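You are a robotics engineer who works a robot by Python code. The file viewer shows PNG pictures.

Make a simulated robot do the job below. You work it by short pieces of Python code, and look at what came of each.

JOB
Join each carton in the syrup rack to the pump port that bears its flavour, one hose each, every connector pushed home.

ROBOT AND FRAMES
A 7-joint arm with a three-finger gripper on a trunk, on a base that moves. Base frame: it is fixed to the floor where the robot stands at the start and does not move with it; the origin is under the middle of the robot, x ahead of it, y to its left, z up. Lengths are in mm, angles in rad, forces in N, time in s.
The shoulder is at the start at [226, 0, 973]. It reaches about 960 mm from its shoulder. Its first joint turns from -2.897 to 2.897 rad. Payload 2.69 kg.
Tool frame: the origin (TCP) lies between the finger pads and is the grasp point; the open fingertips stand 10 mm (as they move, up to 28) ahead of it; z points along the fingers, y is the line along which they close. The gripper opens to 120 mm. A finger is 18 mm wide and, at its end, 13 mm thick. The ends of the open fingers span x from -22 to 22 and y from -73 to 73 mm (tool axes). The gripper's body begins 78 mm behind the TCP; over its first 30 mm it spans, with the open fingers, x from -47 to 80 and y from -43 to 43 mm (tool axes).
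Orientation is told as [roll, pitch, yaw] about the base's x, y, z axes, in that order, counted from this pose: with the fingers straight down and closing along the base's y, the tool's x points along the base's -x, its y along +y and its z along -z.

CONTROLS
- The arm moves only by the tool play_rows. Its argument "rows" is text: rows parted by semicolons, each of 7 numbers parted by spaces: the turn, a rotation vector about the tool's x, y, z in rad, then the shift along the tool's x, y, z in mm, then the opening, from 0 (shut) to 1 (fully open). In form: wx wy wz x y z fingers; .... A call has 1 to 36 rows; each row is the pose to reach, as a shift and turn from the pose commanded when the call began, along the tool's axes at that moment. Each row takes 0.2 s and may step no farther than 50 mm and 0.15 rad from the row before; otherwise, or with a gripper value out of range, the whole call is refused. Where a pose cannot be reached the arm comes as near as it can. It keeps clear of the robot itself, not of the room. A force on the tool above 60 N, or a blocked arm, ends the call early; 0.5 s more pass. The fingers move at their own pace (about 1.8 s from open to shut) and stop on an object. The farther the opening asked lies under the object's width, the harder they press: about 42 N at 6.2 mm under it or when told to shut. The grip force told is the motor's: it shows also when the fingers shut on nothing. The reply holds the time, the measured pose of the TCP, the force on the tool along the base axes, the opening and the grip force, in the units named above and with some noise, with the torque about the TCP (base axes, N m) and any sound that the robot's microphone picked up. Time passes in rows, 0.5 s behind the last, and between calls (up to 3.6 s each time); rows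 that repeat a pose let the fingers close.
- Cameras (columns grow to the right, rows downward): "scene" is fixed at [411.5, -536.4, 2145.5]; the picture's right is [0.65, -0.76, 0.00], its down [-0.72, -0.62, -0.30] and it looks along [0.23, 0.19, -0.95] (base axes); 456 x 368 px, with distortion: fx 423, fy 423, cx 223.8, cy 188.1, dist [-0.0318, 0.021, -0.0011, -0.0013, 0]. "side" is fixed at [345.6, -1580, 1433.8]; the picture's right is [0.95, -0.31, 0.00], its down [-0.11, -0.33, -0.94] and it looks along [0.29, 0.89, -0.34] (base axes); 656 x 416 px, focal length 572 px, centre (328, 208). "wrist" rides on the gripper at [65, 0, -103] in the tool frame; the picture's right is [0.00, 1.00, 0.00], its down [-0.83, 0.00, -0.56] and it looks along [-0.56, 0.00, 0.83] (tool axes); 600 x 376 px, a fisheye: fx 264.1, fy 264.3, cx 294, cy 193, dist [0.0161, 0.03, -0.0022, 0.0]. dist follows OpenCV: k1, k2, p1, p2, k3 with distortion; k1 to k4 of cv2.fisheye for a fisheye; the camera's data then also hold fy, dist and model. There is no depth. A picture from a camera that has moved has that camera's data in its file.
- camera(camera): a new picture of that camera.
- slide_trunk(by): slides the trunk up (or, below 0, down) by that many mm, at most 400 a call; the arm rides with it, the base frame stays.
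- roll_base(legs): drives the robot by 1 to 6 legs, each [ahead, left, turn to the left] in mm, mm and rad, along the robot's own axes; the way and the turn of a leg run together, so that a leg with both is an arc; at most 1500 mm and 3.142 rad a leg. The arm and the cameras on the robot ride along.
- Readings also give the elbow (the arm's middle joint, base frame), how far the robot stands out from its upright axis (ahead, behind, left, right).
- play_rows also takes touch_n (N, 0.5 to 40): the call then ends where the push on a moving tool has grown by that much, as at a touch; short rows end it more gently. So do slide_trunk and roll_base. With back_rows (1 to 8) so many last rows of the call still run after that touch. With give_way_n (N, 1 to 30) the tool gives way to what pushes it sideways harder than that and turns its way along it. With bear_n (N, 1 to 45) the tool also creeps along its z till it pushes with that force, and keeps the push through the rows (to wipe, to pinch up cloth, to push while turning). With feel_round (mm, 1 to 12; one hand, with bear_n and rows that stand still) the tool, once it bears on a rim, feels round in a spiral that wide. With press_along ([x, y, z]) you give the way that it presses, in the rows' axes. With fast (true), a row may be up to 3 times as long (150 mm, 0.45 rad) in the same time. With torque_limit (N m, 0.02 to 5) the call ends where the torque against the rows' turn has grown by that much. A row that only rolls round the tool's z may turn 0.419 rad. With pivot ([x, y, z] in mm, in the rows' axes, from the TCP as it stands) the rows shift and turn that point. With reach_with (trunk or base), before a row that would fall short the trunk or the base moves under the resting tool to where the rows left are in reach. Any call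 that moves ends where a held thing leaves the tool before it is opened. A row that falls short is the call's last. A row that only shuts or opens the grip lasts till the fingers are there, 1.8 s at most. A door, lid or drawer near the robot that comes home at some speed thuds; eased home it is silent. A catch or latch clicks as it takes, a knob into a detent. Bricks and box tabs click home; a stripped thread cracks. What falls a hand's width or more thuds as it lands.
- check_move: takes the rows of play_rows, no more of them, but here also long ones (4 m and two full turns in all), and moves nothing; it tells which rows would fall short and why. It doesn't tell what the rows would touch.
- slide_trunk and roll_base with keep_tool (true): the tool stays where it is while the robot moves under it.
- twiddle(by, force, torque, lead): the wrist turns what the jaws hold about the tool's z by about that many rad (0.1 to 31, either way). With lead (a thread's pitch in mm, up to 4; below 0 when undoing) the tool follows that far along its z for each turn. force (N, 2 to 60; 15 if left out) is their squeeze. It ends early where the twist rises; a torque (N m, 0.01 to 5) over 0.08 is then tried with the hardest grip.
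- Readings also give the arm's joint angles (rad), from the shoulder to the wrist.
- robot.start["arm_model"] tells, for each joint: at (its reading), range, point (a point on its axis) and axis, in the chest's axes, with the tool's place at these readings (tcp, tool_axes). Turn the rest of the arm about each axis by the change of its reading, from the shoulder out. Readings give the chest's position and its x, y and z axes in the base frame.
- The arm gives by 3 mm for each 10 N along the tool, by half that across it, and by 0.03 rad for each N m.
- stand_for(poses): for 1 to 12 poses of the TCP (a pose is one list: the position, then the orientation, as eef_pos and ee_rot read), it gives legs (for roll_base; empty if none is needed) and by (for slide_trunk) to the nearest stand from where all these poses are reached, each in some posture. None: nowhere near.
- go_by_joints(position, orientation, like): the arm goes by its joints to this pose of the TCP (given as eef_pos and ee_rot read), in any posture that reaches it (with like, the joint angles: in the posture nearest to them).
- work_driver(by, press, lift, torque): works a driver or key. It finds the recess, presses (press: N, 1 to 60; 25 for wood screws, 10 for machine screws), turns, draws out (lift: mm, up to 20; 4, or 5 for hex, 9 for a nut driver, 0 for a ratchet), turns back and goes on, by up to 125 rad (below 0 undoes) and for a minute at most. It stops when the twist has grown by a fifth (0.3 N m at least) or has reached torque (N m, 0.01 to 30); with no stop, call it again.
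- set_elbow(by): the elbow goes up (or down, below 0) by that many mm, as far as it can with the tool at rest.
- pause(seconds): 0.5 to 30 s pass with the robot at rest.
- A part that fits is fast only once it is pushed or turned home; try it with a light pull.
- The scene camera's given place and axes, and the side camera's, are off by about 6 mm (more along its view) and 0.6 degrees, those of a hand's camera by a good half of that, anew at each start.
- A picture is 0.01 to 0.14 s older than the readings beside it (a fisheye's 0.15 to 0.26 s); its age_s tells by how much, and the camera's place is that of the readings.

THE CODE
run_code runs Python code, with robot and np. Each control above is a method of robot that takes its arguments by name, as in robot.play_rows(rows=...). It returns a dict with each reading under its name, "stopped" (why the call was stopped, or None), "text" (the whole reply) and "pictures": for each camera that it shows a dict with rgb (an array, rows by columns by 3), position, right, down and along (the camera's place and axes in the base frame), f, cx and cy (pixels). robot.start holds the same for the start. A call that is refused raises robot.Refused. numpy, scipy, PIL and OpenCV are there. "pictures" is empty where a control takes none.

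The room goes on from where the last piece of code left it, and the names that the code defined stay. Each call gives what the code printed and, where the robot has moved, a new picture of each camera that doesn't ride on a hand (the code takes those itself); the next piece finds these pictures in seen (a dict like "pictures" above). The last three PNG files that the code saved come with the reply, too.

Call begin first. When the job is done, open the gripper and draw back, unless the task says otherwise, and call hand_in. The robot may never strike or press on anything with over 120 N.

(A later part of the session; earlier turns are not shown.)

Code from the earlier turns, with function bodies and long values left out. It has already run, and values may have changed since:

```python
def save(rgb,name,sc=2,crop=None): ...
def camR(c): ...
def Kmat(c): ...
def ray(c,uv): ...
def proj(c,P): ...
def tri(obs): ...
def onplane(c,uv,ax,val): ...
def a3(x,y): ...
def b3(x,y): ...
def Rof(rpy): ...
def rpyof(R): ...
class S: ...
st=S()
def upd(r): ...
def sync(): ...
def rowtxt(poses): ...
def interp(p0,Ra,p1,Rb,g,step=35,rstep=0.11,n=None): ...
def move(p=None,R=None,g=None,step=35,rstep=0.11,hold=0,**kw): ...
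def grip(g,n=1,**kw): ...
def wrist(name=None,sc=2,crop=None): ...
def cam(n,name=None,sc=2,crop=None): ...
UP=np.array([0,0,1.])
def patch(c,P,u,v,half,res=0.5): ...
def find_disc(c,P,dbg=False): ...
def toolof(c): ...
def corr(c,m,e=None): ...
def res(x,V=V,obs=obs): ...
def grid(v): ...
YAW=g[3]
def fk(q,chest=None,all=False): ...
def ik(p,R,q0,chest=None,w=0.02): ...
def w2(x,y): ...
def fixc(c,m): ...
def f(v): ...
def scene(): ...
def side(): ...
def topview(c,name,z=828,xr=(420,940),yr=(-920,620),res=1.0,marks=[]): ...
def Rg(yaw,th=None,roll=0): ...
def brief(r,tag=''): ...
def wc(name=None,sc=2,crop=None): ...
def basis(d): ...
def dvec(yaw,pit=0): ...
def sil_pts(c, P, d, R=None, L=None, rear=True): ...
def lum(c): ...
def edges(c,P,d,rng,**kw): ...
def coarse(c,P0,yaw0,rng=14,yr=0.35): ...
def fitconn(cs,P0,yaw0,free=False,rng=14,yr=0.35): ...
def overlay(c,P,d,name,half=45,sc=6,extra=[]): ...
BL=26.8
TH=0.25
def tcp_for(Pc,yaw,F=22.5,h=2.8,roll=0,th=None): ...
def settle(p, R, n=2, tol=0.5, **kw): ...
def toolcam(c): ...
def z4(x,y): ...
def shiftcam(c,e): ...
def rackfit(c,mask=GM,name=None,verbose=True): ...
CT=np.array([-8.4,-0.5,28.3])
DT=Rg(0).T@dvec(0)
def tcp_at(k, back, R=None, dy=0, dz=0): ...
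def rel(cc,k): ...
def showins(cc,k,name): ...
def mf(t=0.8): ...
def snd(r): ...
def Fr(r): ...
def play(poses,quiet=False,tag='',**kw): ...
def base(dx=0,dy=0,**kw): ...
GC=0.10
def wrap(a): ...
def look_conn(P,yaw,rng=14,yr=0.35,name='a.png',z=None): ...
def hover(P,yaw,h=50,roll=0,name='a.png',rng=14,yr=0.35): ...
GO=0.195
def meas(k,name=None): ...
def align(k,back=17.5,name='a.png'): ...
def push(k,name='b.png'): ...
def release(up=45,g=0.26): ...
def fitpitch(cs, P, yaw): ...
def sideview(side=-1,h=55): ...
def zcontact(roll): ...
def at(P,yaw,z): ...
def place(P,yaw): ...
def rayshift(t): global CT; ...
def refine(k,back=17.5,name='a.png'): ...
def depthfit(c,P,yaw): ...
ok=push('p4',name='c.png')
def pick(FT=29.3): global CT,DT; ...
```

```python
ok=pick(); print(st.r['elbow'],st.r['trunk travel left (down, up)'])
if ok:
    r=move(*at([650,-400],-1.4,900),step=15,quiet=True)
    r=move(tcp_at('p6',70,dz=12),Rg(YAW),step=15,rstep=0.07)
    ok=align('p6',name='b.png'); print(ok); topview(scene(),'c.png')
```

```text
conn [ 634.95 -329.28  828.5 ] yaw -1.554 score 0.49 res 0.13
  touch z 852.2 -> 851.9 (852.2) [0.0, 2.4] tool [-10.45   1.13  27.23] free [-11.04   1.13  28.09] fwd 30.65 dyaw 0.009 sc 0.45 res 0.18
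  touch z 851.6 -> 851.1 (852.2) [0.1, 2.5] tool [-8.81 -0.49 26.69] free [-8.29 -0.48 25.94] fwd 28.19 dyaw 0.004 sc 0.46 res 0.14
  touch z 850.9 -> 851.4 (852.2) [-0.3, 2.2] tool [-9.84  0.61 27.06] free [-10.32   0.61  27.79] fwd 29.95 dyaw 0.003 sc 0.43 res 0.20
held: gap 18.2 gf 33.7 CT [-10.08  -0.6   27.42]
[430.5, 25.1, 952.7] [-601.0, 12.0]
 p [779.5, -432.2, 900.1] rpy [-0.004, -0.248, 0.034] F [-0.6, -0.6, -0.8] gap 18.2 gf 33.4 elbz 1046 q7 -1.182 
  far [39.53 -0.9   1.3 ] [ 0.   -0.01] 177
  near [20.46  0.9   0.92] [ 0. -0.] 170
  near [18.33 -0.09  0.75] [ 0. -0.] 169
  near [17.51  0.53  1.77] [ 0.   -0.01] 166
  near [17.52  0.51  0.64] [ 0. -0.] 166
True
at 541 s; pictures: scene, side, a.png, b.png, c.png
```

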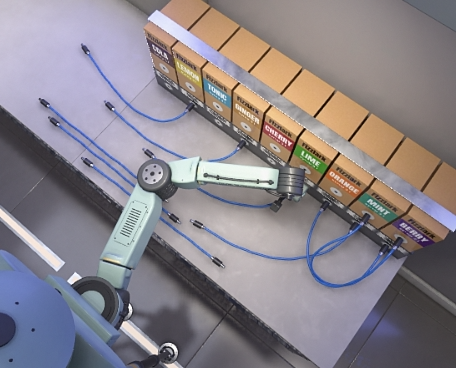

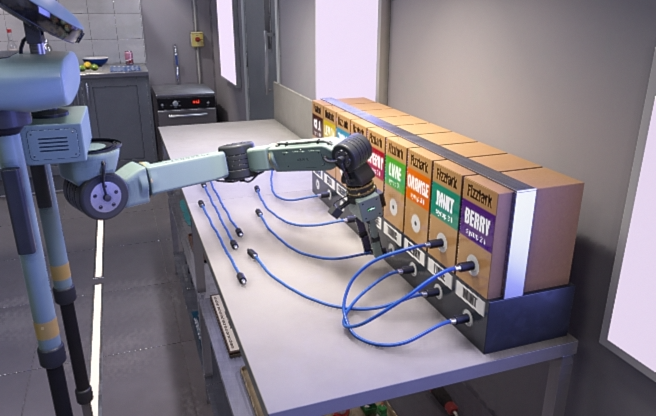

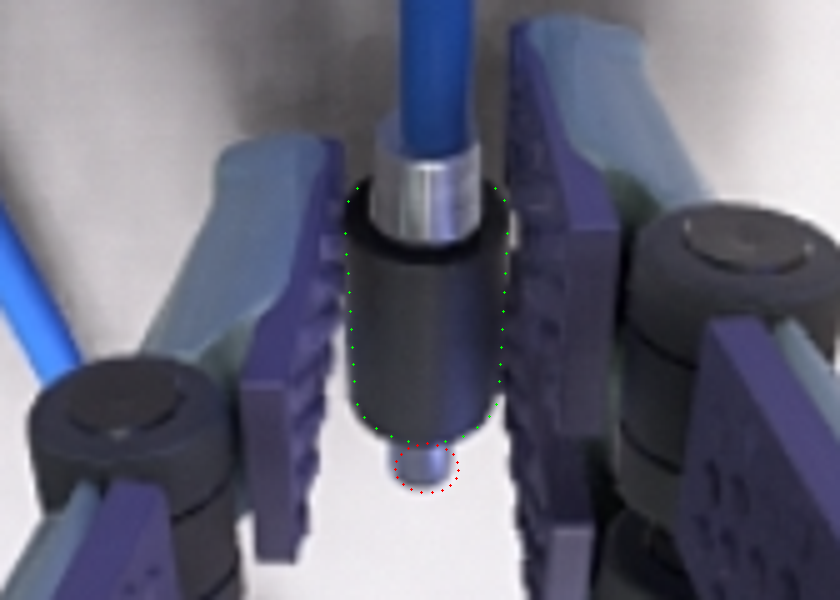

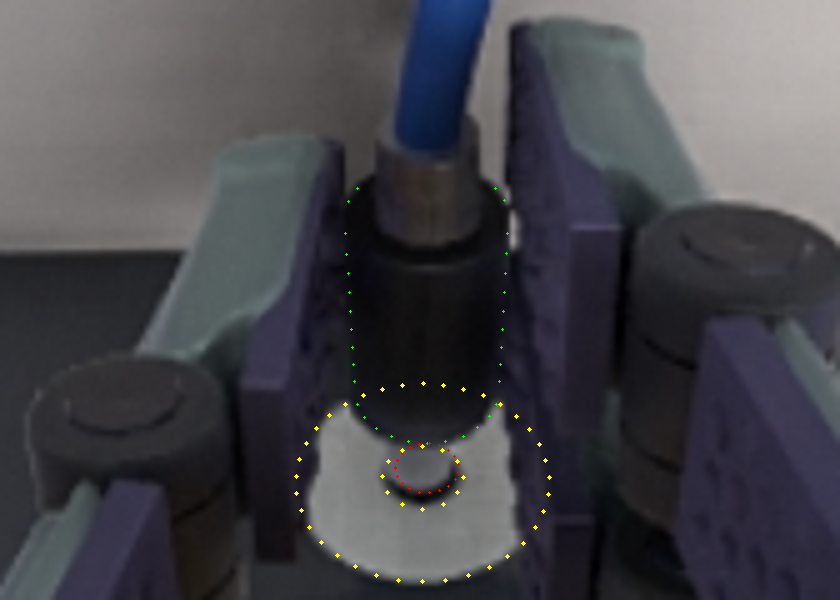

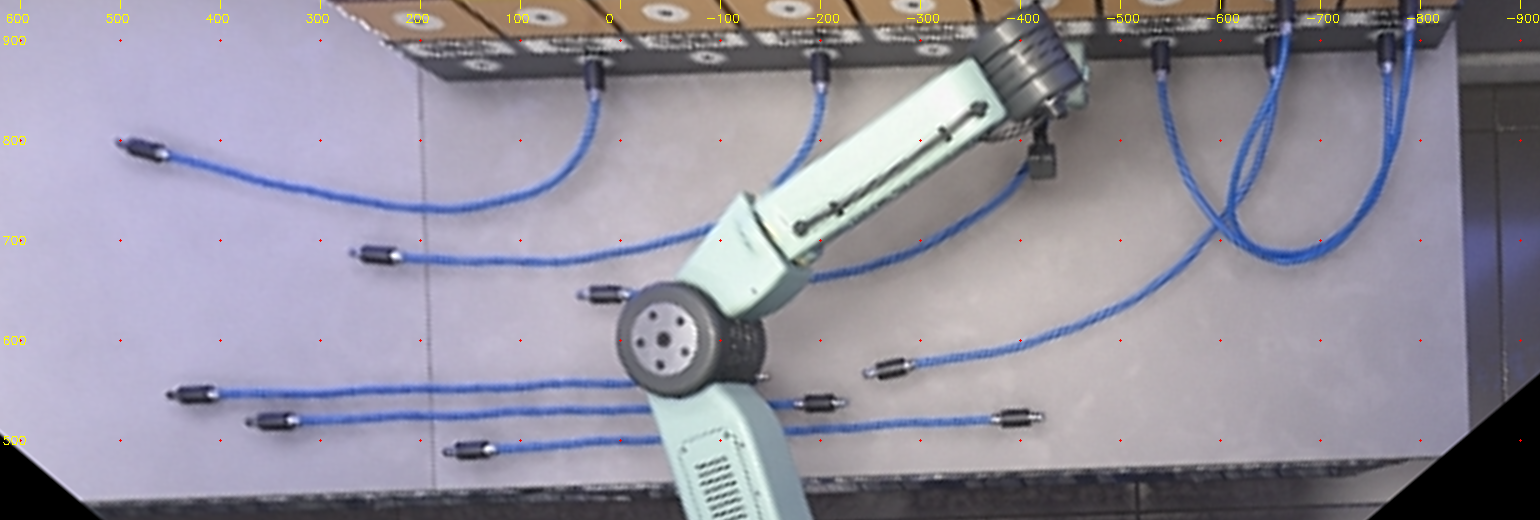

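```python
ok=push('p6',name='c.png'); print(ok)
if ok:
    release(); r=move([660,-330,980],Rg(0.6),GO); r=base(0,-200); r=move([590,-330,960],Rg(1.6)); hover([571,-271],1.76,roll=0.08); brief(st.r)
```

```text
0 F [ 0.1 -0.9  0. ] rel [15.91  0.56  0.49] gap 18.2 
   1 F [ 0.1 -0.7 -0.1] rel [14.5   0.39  0.42] gap 18.2 
   2 F [-1.   0.5 -0. ] rel [13.51  0.63  0.29] gap 18.2 
   3 F [-2.   1.3 -2.3] rel [12.24  0.95  0.34] gap 18.2 
   4 F [-3.8  1.1 -0.3] rel [11.19  0.98  0.24] gap 18.2 
   5 F [-3.8  1.8 -0.1] rel [10.39  0.9   0.27] gap 18.2 
   6 F [-4.3  2.1 -0.4] rel [8.35 0.86 0.24] gap 18.2 
   7 F [-5.2  2.  -0.3] rel [6.99 0.94 0.25] gap 18.2 
   8 F [-7.3  2.3 -0.5] rel [6.37 0.9  0.26] gap 18.2 
   9 F [-8.4  2.6  1.1] rel [6.09 0.86 0.25] gap 18.2 
   10 F [-10.5   1.9   1.1] rel [5.59 0.96 0.24] gap 18.2 
   11 F [-12.1   3.    0.6] rel [5.05 0.86 0.28] gap 18.2 
   12 F [-13.1   3.   -0.5] rel [4.5  0.88 0.32] gap 18.2 
   ['heard: snap']
   13 F [-10.    2.4   0.6] rel [2.05 0.87 0.24] gap 18.2 SNAP
   14 F [-10.1   1.9   0.7] rel [1.11 0.84 0.22] gap 18.2 
   15 F [-10.6   1.9  -0.6] rel [0.78 0.85 0.24] gap 18.2 
   16 F [-15.3   2.4  -1.2] rel [0.71 0.72 0.26] gap 18.2 
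   17 F [-17.6   1.9   0.6] rel [0.65 0.64 0.21] gap 18.2 
   18 F [-22.5   1.6   0.8] rel [ 0.46  0.51 -0.02] gap 18.2 
  torque [0.02, 0.48, 0.14]
  pull [ 3.8 -2.  -0.4] rel [ 0.55  0.51 -0.14] moved 0.09
True
 p [788.8, -429.8, 946.4] rpy [0.001, -0.256, 0.031] F [0.4, -0.3, -0.6] gap 30.9 gf 0.0 elbz 1069 q7 -1.136 
 p [662.2, -330.1, 978.6] rpy [0.0, -0.245, 0.6] F [0.2, -0.2, -0.3] gap 23.7 gf 0.1 elbz 1146 q7 -1.827 
base [5.0, -471.1, 0.012] [662.9, -530.6, 978.2] []
 p [589.6, -329.8, 961.0] rpy [0.003, -0.249, 1.604] F [0.5, 0.0, -0.3] gap 23.7 gf 0.2 elbz 1143 q7 -2.424 
  conn [ 570.36 -268.56  828.5 ] yaw 1.770 score 0.47 res 0.24
 p [574.1, -284.8, 904.5] rpy [0.084, -0.247, 1.737] F [-0.2, 0.2, 0.5] gap 23.7 gf 0.2 elbz 1140 q7 -2.438 ['mean force: [0.5, -0.06, -0.5]']
at 570 s; pictures: scene, side, c.png, a.png, b.png
```

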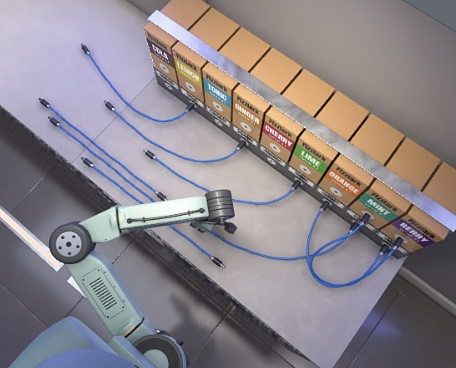

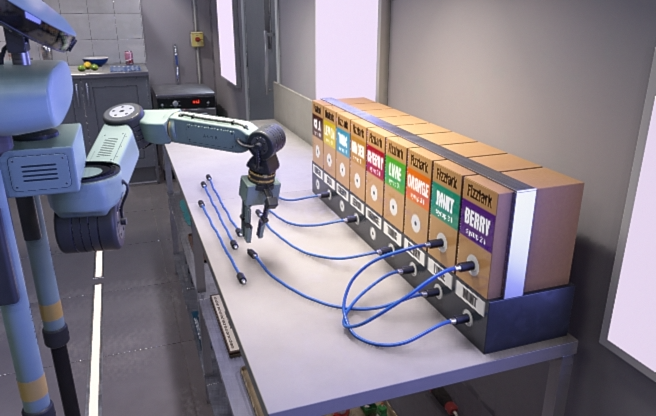

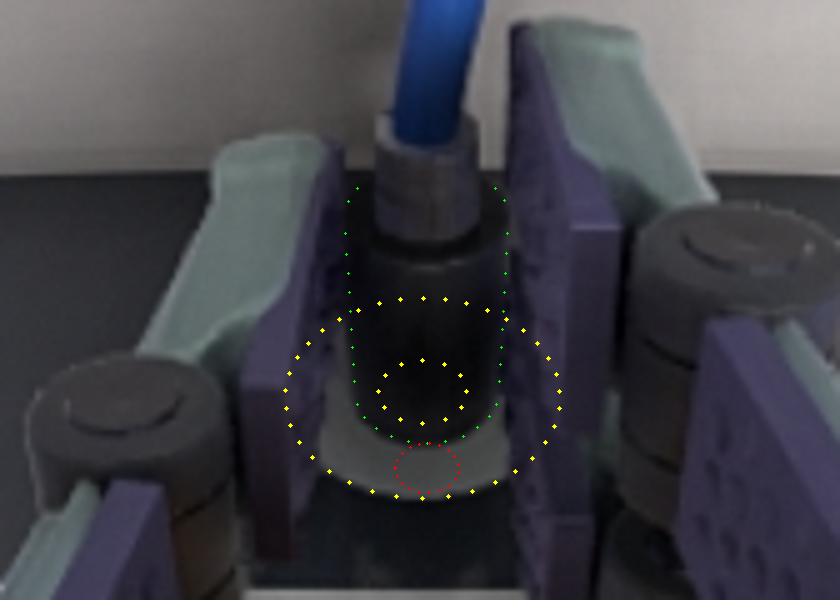

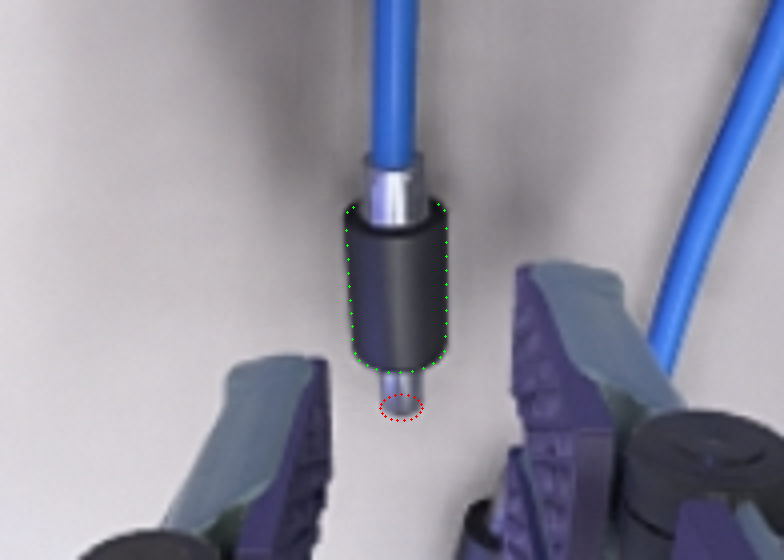

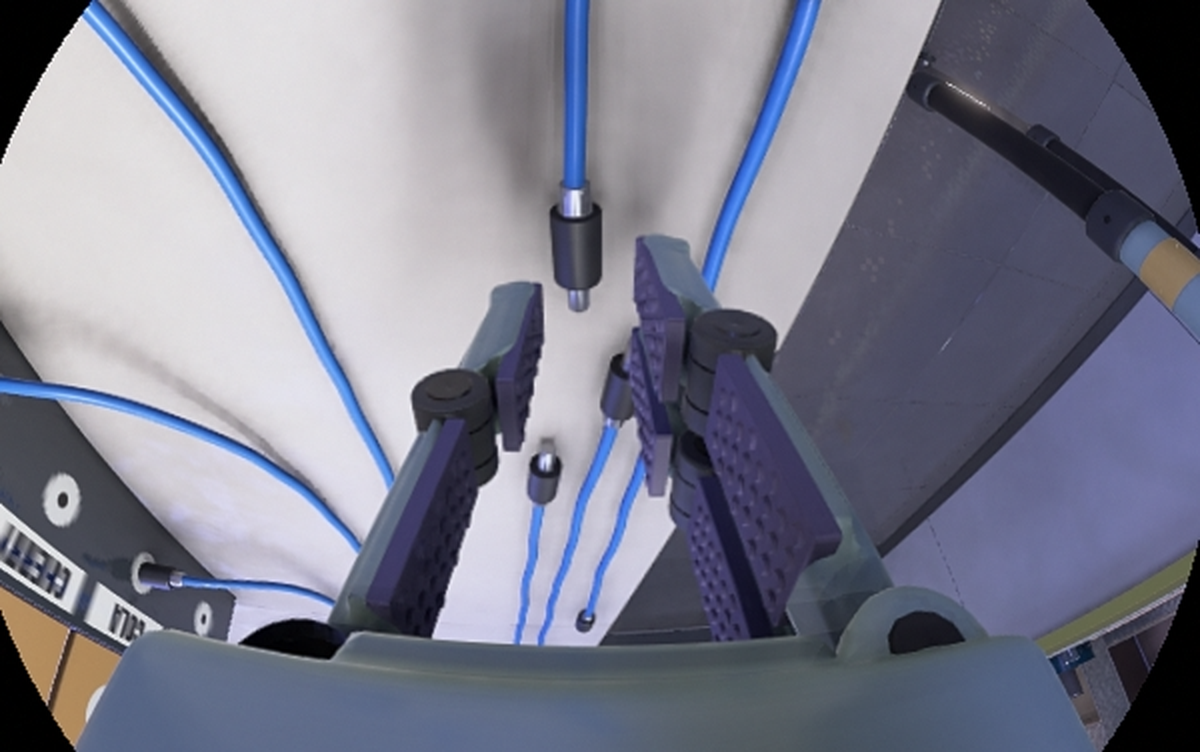

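```python
ok=pick()
if ok:
    r=move(*at([595,-315],1.65,940),step=12,quiet=True)
    r=move(*at([700,-375],1.0,1000),step=15,rstep=0.07,quiet=True); print(r['force'])
    r=move(tcp_at('c6',70,dz=8),Rg(YAW),step=15,rstep=0.07)
    ok=align('c6',name='b.png'); print(ok); wc('c.png')
```

```text
conn [ 570.71 -270.56  828.5 ] yaw 1.781 score 0.47 res 0.19
  touch z 851.2 -> 851.0 (852.2) [-0.2, 2.7] tool [-10.53  -0.42  27.11] free [-9.38 -0.4  25.44] fwd 29.55 dyaw -0.008 sc 0.45 res 0.21
held: gap 17.9 gf 33.7 CT [-9.96 -0.6  26.28]
[-0.1, -0.1, 0.7]
 p [782.0, -432.6, 1004.6] rpy [0.005, -0.256, 0.032] F [-0.4, 0.2, -0.1] gap 17.9 gf 33.7 elbz 1123 q7 -0.815 
  far [39.15  0.5   0.65] [ 0.01 -0.  ] 319
  near [20.44  0.31  0.6 ] [0. 0.] 239
  near [17.71 -0.15  1.53] [0. 0.] 232
  near [17.64 -0.05  0.44] [0. 0.] 237
  near [18.27  0.8   0.33] [0. 0.] 246
  near [17.5   1.26  1.26] [0. 0.] 241
True
at 596 s; pictures: scene, side, a.png, b.png, c.png
```

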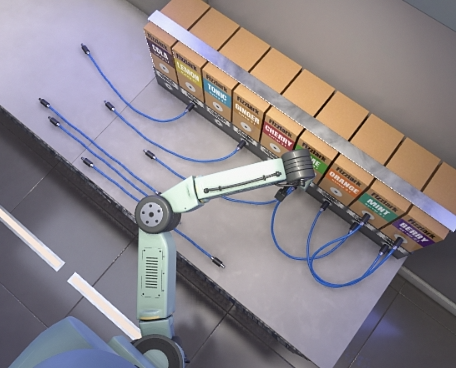

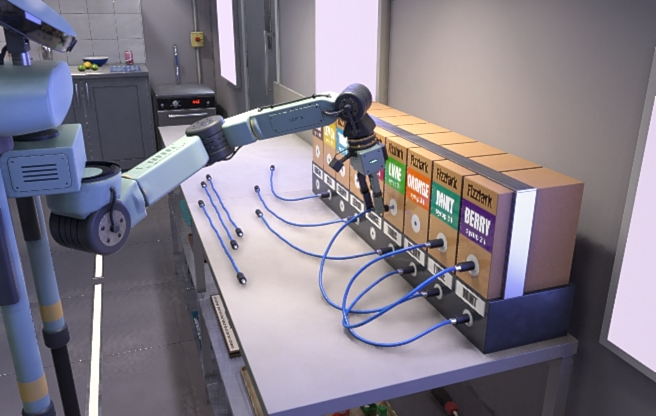

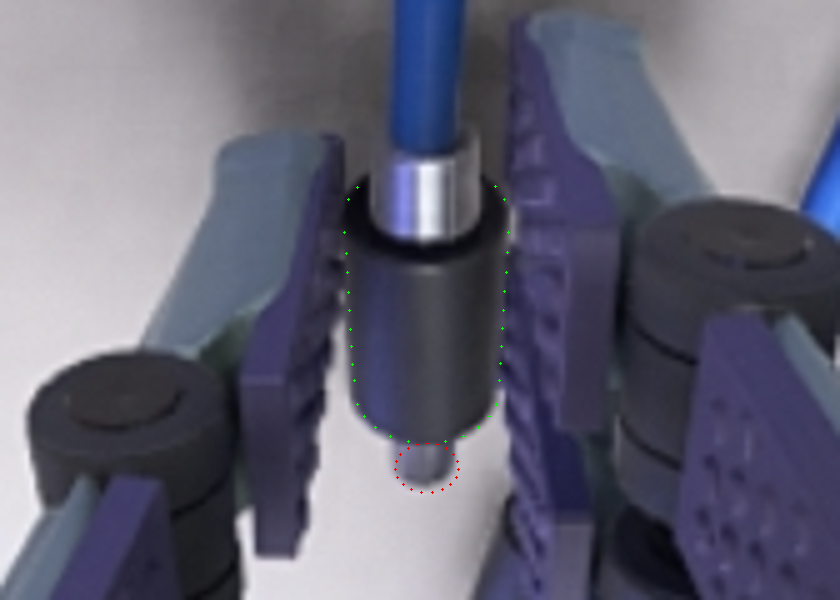

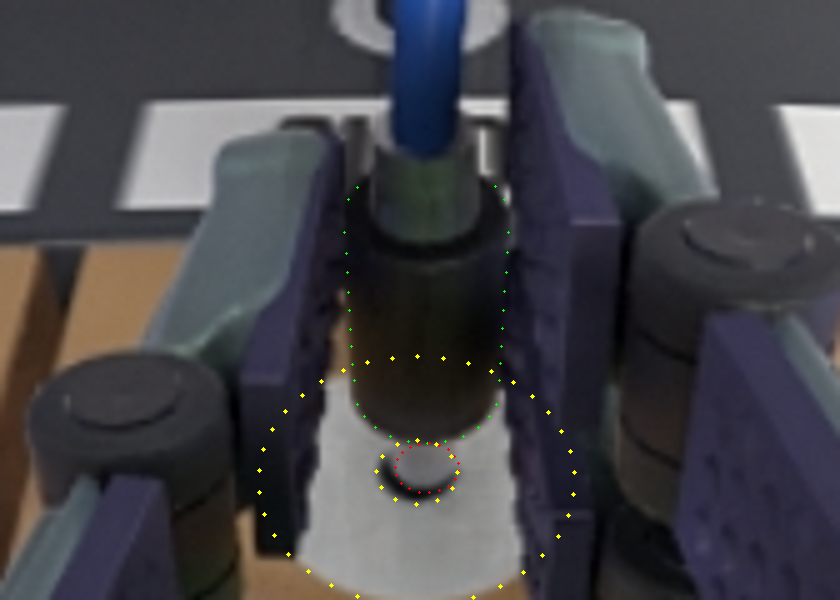

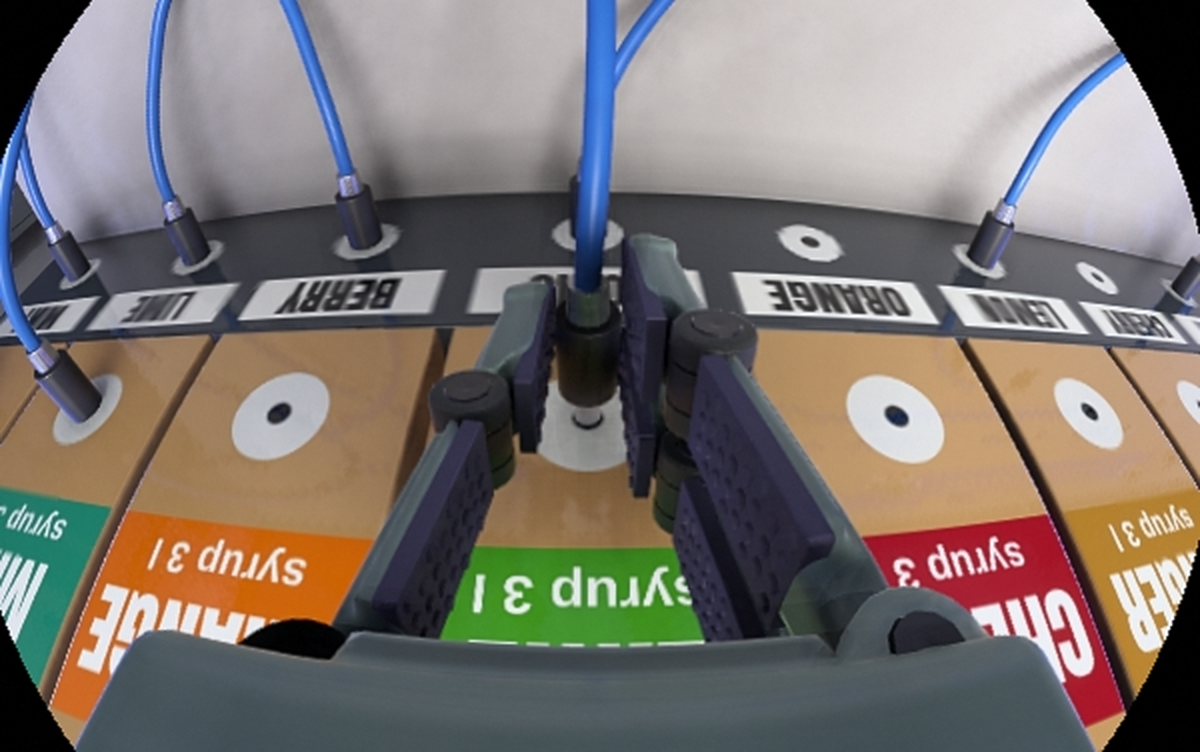

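```python
ok=push('c6',name='c.png'); print(ok)
if ok:
    release(); r=move([660,-400,1070],Rg(-0.3),GO); r=base(0,330); r=move([580,-110,980],Rg(-1.4)); hover([563,-121],-1.535,roll=0.08); brief(st.r); print(st.r['elbow'])
```

```text
0 F [-0.  -0.1 -0.3] rel [15.27  0.17  0.86] gap 17.9 
   1 F [-0.7  0.6  0.7] rel [14.01  0.39  1.36] gap 17.9 
   2 F [-1.4  0.3  0. ] rel [12.99  0.39  1.37] gap 17.9 
   3 F [-3.4  1.4  1.2] rel [11.97  0.36  1.32] gap 17.9 
   4 F [-3.2  1.1  1.4] rel [10.09  0.35  1.38] gap 17.9 
   5 F [-3.1  0.7  0.7] rel [9.76 0.44 1.42] gap 17.9 
   6 F [-3.5  1.9  1.5] rel [8.49 0.41 1.36] gap 17.9 
   7 F [-5.9  1.1 -0. ] rel [7.44 0.44 1.46] gap 17.9 
   8 F [-7.4  1.4  1.1] rel [7.05 0.39 1.48] gap 17.9 
   9 F [-10.4   1.9   1. ] rel [6.21 0.42 1.47] gap 17.9 
   10 F [-11.7   2.2   1.3] rel [5.86 0.44 1.51] gap 17.9 
   11 F [-13.7   1.4   1.1] rel [5.36 0.5  1.54] gap 17.9 
   ['heard: snap']
   12 F [-10.2   1.3   0.5] rel [2.66 0.58 1.49] gap 17.9 SNAP
   13 F [-10.2   0.8   0.8] rel [1.52 0.57 1.45] gap 17.9 
   14 F [-14.5  -0.    0.4] rel [1.34 0.64 1.49] gap 17.5 
   15 F [-18.6   0.7  -0.1] rel [1.31 0.59 1.42] gap 18.0 
   16 F [-23.6   1.7  -0.6] rel [1.18 0.64 1.3 ] gap 18.0 
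  torque [0.0, 0.48, 0.13]
  pull [6.  1.6 0.3] rel [1.34 0.58 1.03] moved 0.16
True
 p [789.2, -429.9, 1055.2] rpy [0.003, -0.254, 0.035] F [0.9, 0.3, -1.5] gap 31.5 gf 0.0 elbz 1149 q7 -0.759 
 p [663.0, -400.8, 1069.2] rpy [-0.002, -0.248, -0.301] F [0.2, 0.4, 0.4] gap 23.8 gf 0.0 elbz 1141 q7 -0.527 
base [-1.2, -140.0, 0.011] [660.5, -70.5, 1070.1] []
 p [578.7, -109.6, 980.4] rpy [-0.001, -0.254, -1.403] F [0.2, 0.4, 0.2] gap 23.8 gf 0.1 elbz 1058 q7 0.407 
  conn [ 562.45 -116.64  828.5 ] yaw -1.536 score 0.47 res 0.11
 p [559.6, -104.2, 903.6] rpy [0.083, -0.248, -1.554] F [1.2, -1.1, -0.3] gap 23.8 gf 0.0 elbz 1002 q7 0.552 ['mean force: [0.23, 0.04, -0.21]']
[324.6, 210.3, 1001.8]
at 622 s; pictures: scene, side, c.png, a.png, b.png
```

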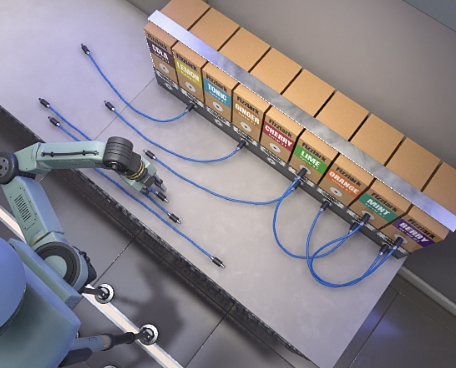

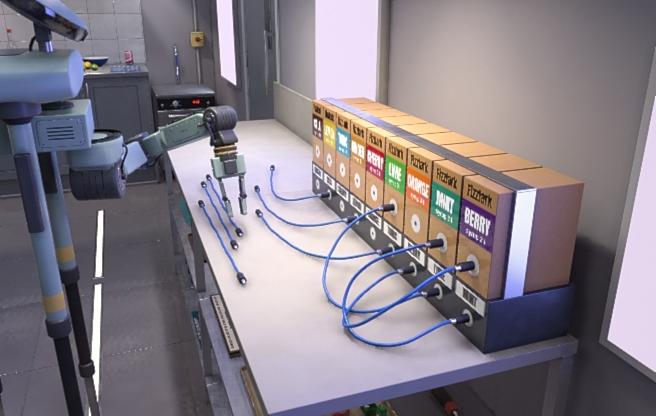

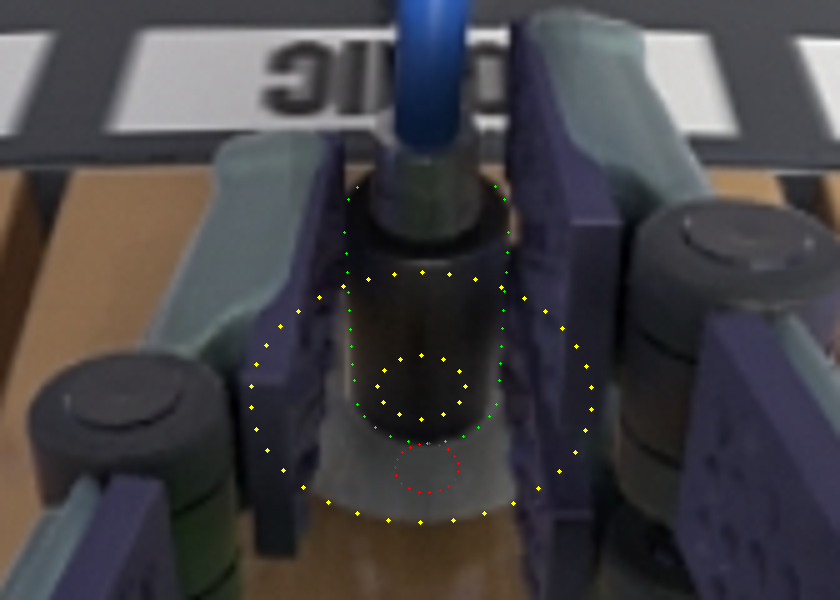

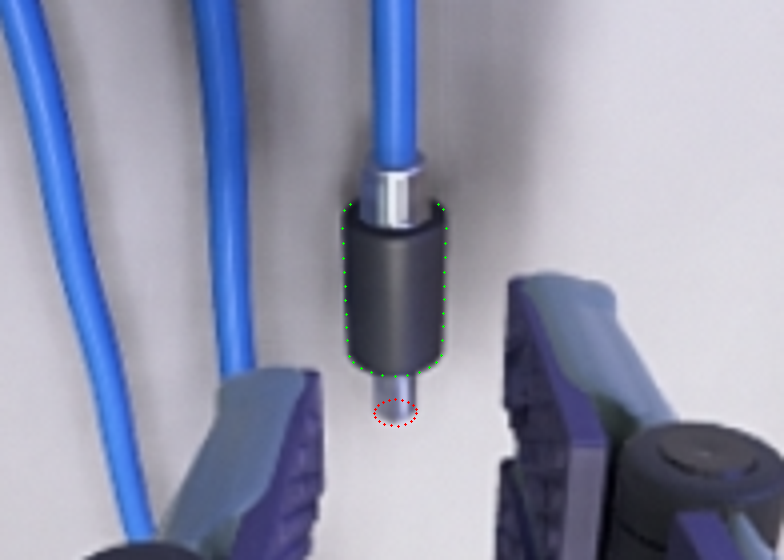

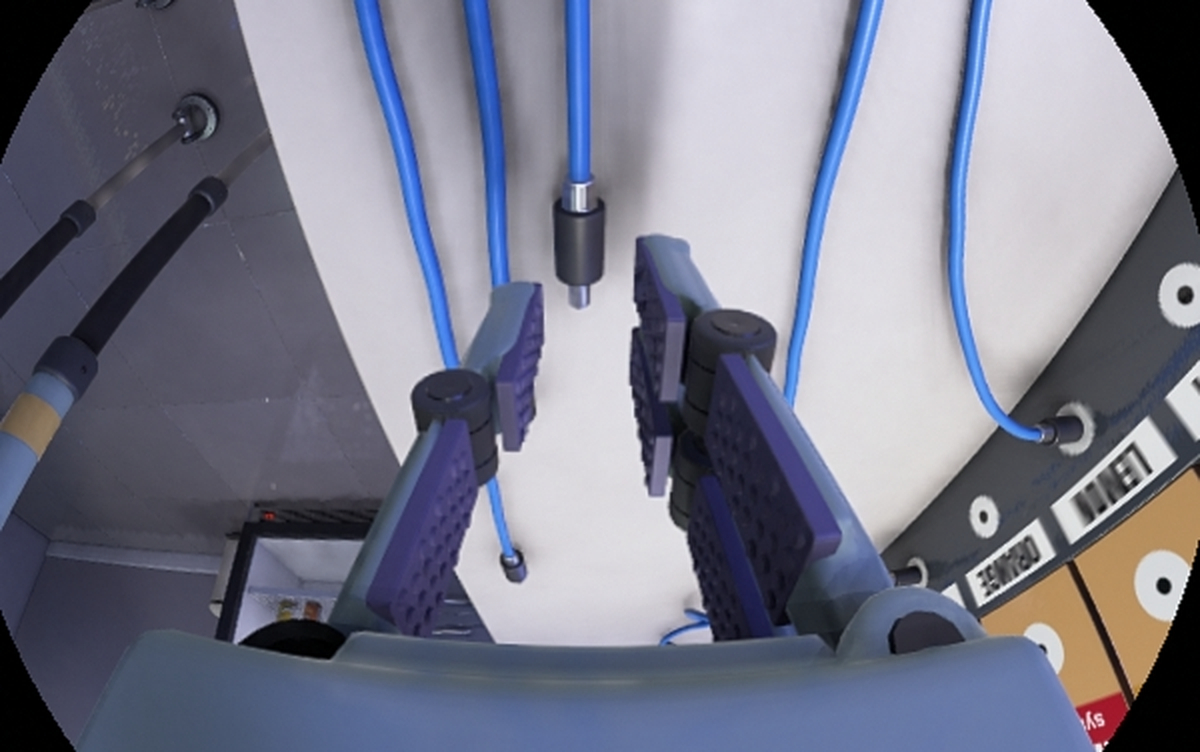

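```python
ok=pick()
if ok:
    r=move(*at([590,-170],-1.53,890),step=12,quiet=True)
    r=move(*at([590,-420],-1.55,890),step=20,quiet=True)
    r=base(0,-280,keep_tool=True)
    r=move(*at([590,-540],-1.55,900),step=20,quiet=True)
    r=move(*at([610,-530],-1.3,1030),step=15,quiet=True)
    r=move(*at([710,-542],-0.4,1035),step=15,rstep=0.07,quiet=True)
    r=move(tcp_at('c7',70,dz=8),Rg(YAW),step=15,rstep=0.07)
    ok=align('c7',name='b.png'); print(ok); topview(scene(),'c.png')
```

```text
conn [ 561.56 -117.23  828.5 ] yaw -1.534 score 0.48 res 0.15
  touch z 850.7 -> 851.1 (852.2) [0.5, 2.7] tool [-9.58 -0.32 26.85] free [-8.67 -0.29 25.59] fwd 28.73 dyaw 0.001 sc 0.45 res 0.18
  touch z 850.8 -> 851.4 (852.2) [0.5, 2.7] tool [-10.38   0.05  27.15] free [-9.96  0.06 26.57] fwd 29.90 dyaw 0.008 sc 0.44 res 0.19
held: gap 17.9 gf 34.2 CT [-10.17  -0.6   26.86]
base [4.3, -421.4, 0.015] [590.6, -402.3, 892.8] []
 p [785.1, -540.9, 1003.9] rpy [0.001, -0.252, 0.032] F [-0.1, -0.3, -0.1] gap 17.9 gf 33.5 elbz 1154 q7 -1.073 
  far [38.66  0.89 -0.01] [ 0. -0.] 267
  near [20.95  0.03  0.56] [0. 0.] 215
  near [18.25  0.4   0.62] [0. 0.] 217
True
at 663 s; pictures: scene, side, a.png, b.png, c.png
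```

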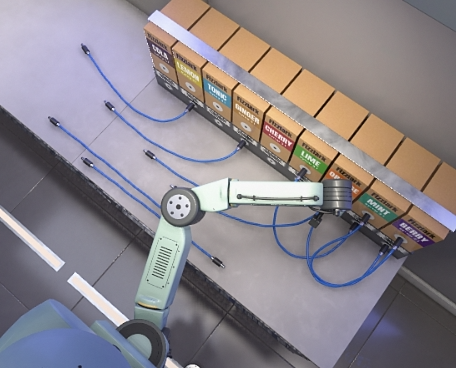

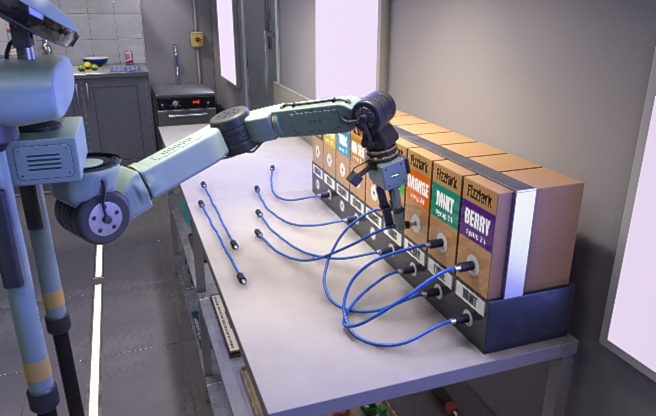

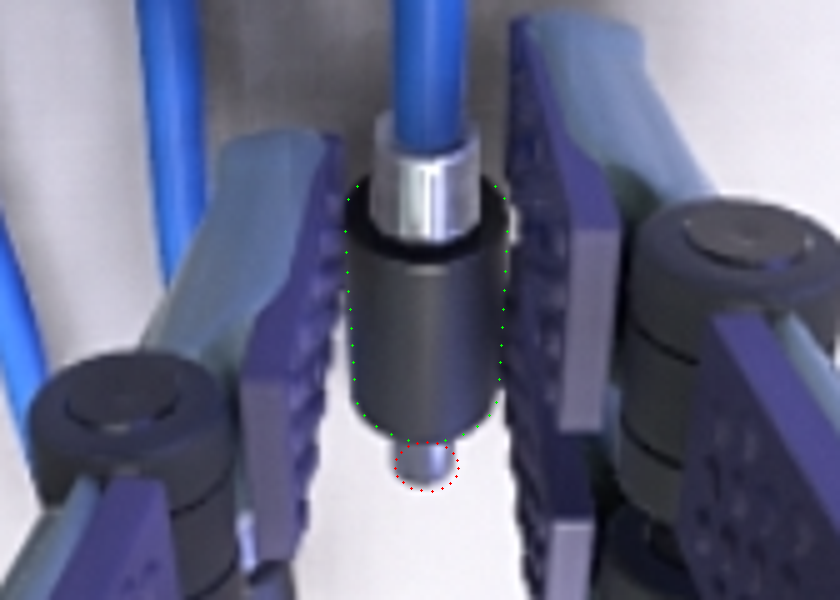

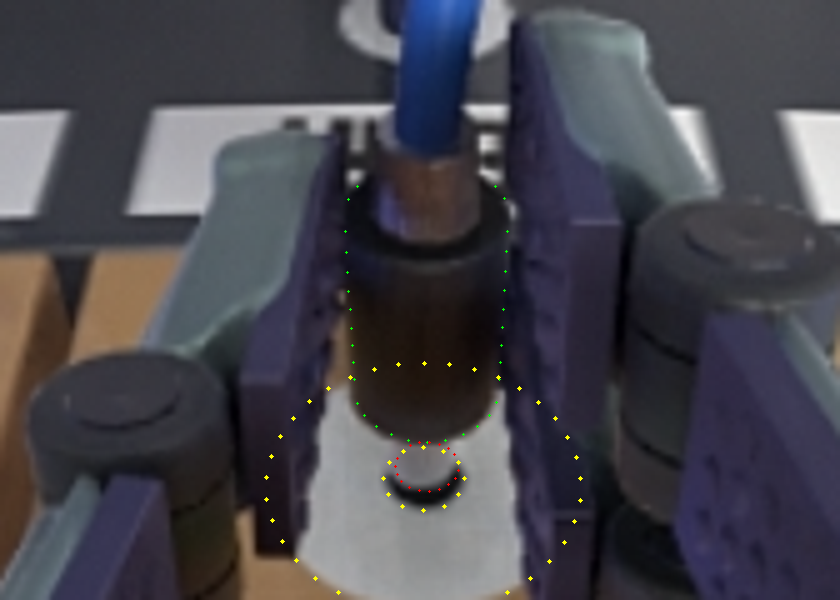

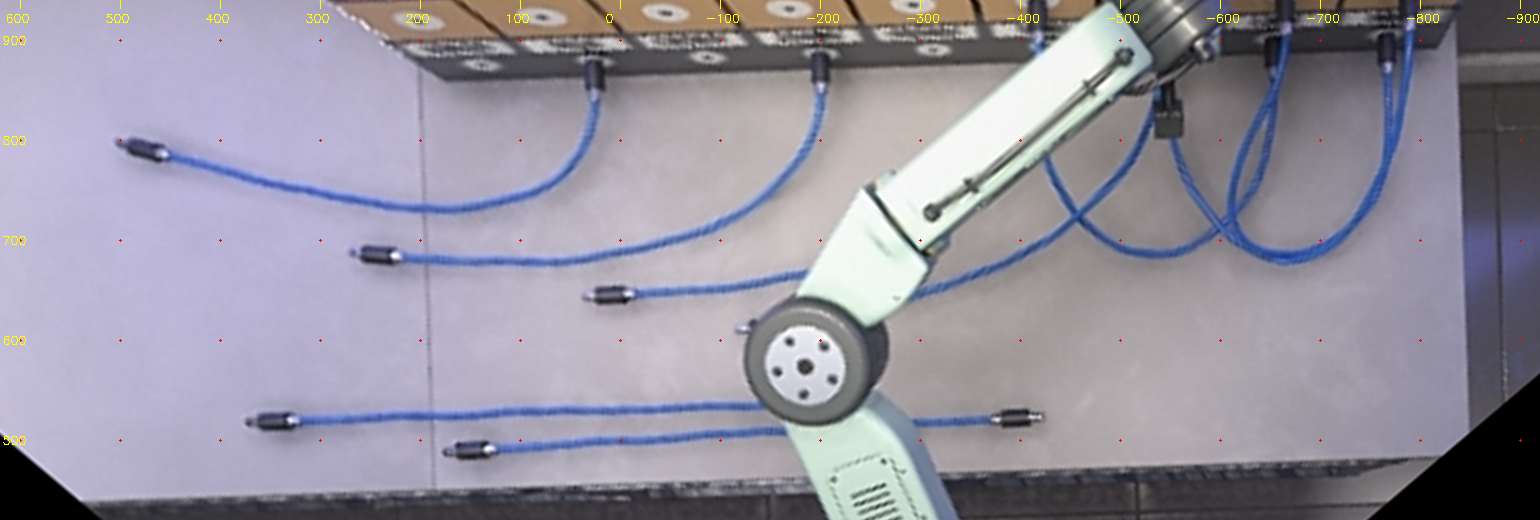

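```python
ok=push('c7',name='c.png'); print(ok)
if ok:
    release(); r=move([680,-380,1070],Rg(0.9),GO); r=move([620,-200,980],Rg(1.7)); hover([620,-156],1.75,roll=0.08,rng=20); brief(st.r)
```

```text
0 F [0.2 0.1 0.6] rel [16.83  0.17  0.51] gap 17.9 
   1 F [ 0.1 -0.1  0.7] rel [15.32  0.07  0.34] gap 17.9 
   2 F [-0.3  0.5  0.1] rel [14.09  0.46  1.08] gap 17.9 
   3 F [-1.6  1.8  0.2] rel [12.9   0.88  0.9 ] gap 17.9 
   4 F [-3.   2.   0.4] rel [12.21  0.91  0.92] gap 17.9 
   5 F [-3.4  1.7  1.6] rel [11.78  0.86  0.83] gap 17.9 
   6 F [-3.4  1.6  1.8] rel [9.47 0.85 0.85] gap 17.9 
   7 F [-3.1  2.   1.9] rel [7.82 0.87 0.8 ] gap 17.9 
   8 F [-5.2  2.7  0.5] rel [7.5  0.72 0.89] gap 17.9 
   9 F [-7.1  2.9 -0.1] rel [6.97 0.72 0.92] gap 17.9 
   10 F [-9.3  2.3  1.2] rel [6.13 0.61 0.86] gap 17.9 
   11 F [-11.3   2.9   0.4] rel [5.63 0.61 0.88] gap 17.9 
   12 F [-10.7   2.9   0.9] rel [3.25 0.51 0.76] gap 17.9 
   ['heard: snap']
   13 F [-9.7  2.1 -1. ] rel [3.17 0.49 0.81] gap 17.9 SNAP
   14 F [-9.7  2.7 -0.9] rel [1.74 0.51 0.8 ] gap 17.9 
   15 F [-10.4   2.4  -0.5] rel [1.04 0.48 0.79] gap 17.9 
   16 F [-14.    2.1  -0.5] rel [0.99 0.42 0.8 ] gap 17.9 
   17 F [-17.4   2.7   0.2] rel [0.96 0.44 0.72] gap 17.9 
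   18 F [-21.4   3.3  -1.8] rel [0.63 0.43 0.52] gap 17.9 
  torque [0.07, 0.51, 0.08]
  pull [ 4.5 -0.   0.6] rel [0.65 0.5  0.66] moved 0.01
True
 p [793.2, -540.9, 1055.1] rpy [0.001, -0.252, 0.036] F [-0.2, -0.5, 0.5] gap 30.9 gf 0.0 elbz 1178 q7 -1.009 
 p [679.1, -379.8, 1069.5] rpy [0.0, -0.25, 0.904] F [1.4, -0.3, -0.3] gap 23.4 gf 0.0 elbz 1208 q7 -1.794 
 p [621.8, -200.0, 978.9] rpy [0.005, -0.246, 1.694] F [-0.8, -0.4, 0.2] gap 23.4 gf 0.0 elbz 1174 q7 -2.234 
  conn [ 634.11 -143.2   828.5 ] yaw 1.653 score 0.33 res 0.14
 p [624.3, -171.9, 903.4] rpy [0.088, -0.251, 1.728] F [0.2, 0.6, -0.4] gap 23.4 gf 0.2 elbz 1142 q7 -2.227 ['mean force: [-0.1, 0.47, -0.69]']
at 689 s; pictures: scene, side, c.png, a.png, b.png
```

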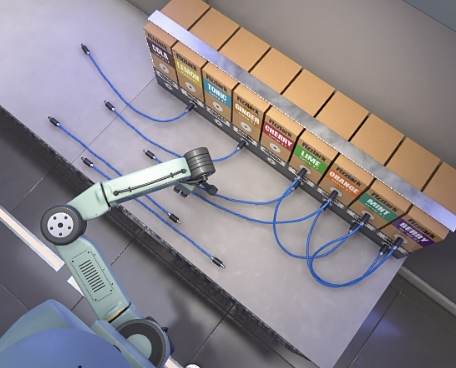

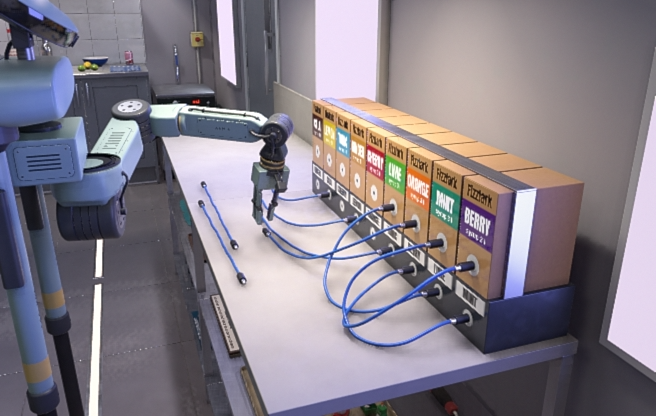

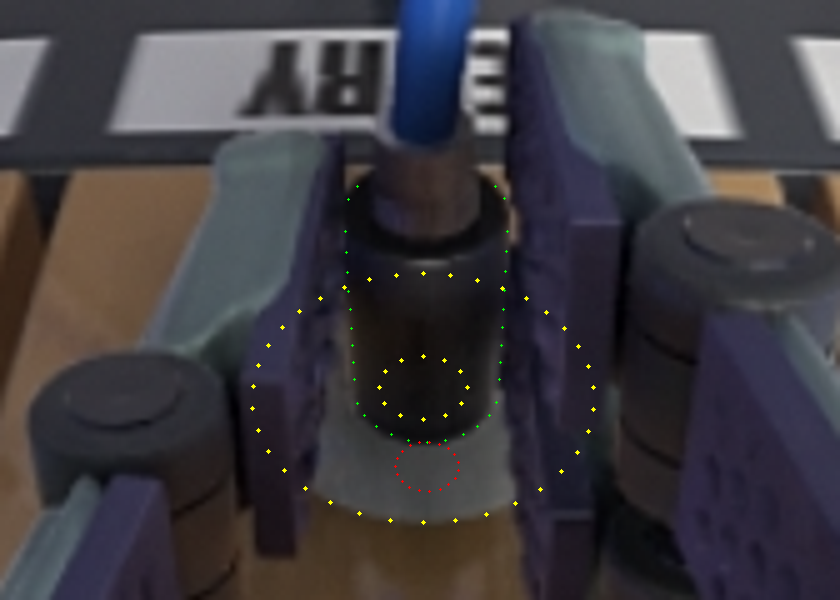

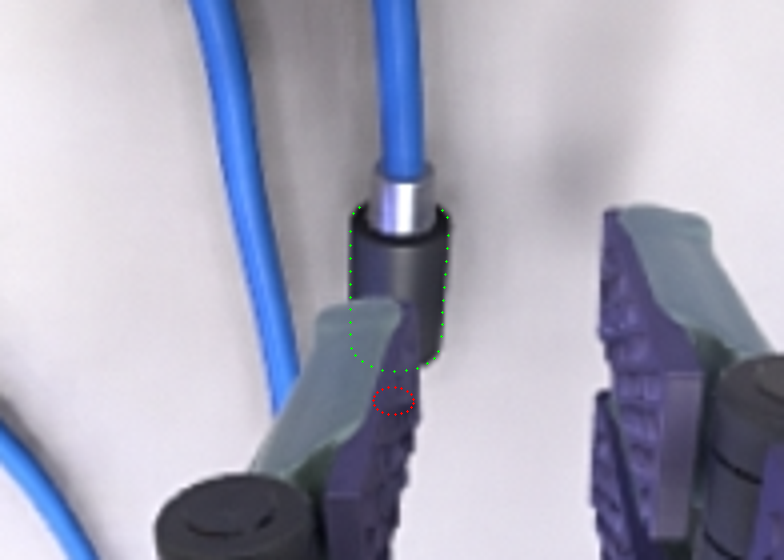

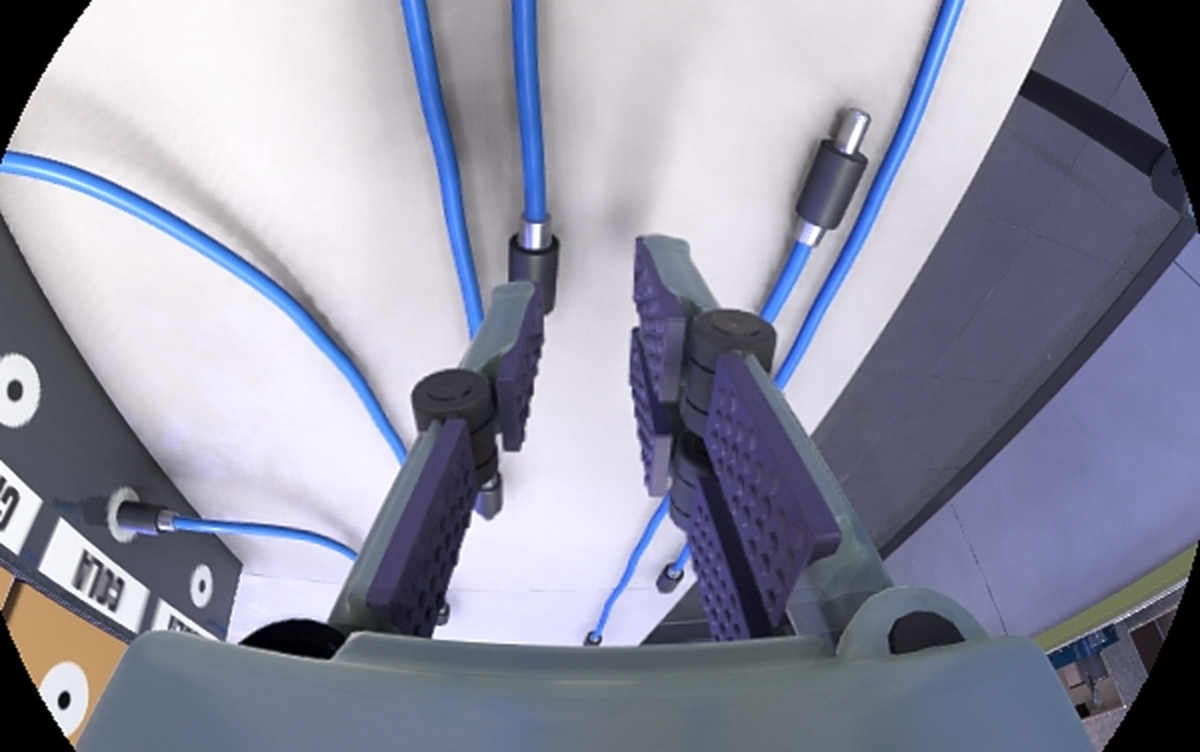

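```python
hover(st.tgt[0],st.tgt[1],h=70,roll=0.08,rng=6,yr=0.1)
c=wc(); topview(c,'c.png',z=825,xr=(590,690),yr=(-220,-90),res=0.15);
```

```text
conn [ 635.59 -143.87  828.5 ] yaw 1.646 score 0.48 res 0.15
at 690 s; pictures: scene, side, a.png, b.png, c.png
```

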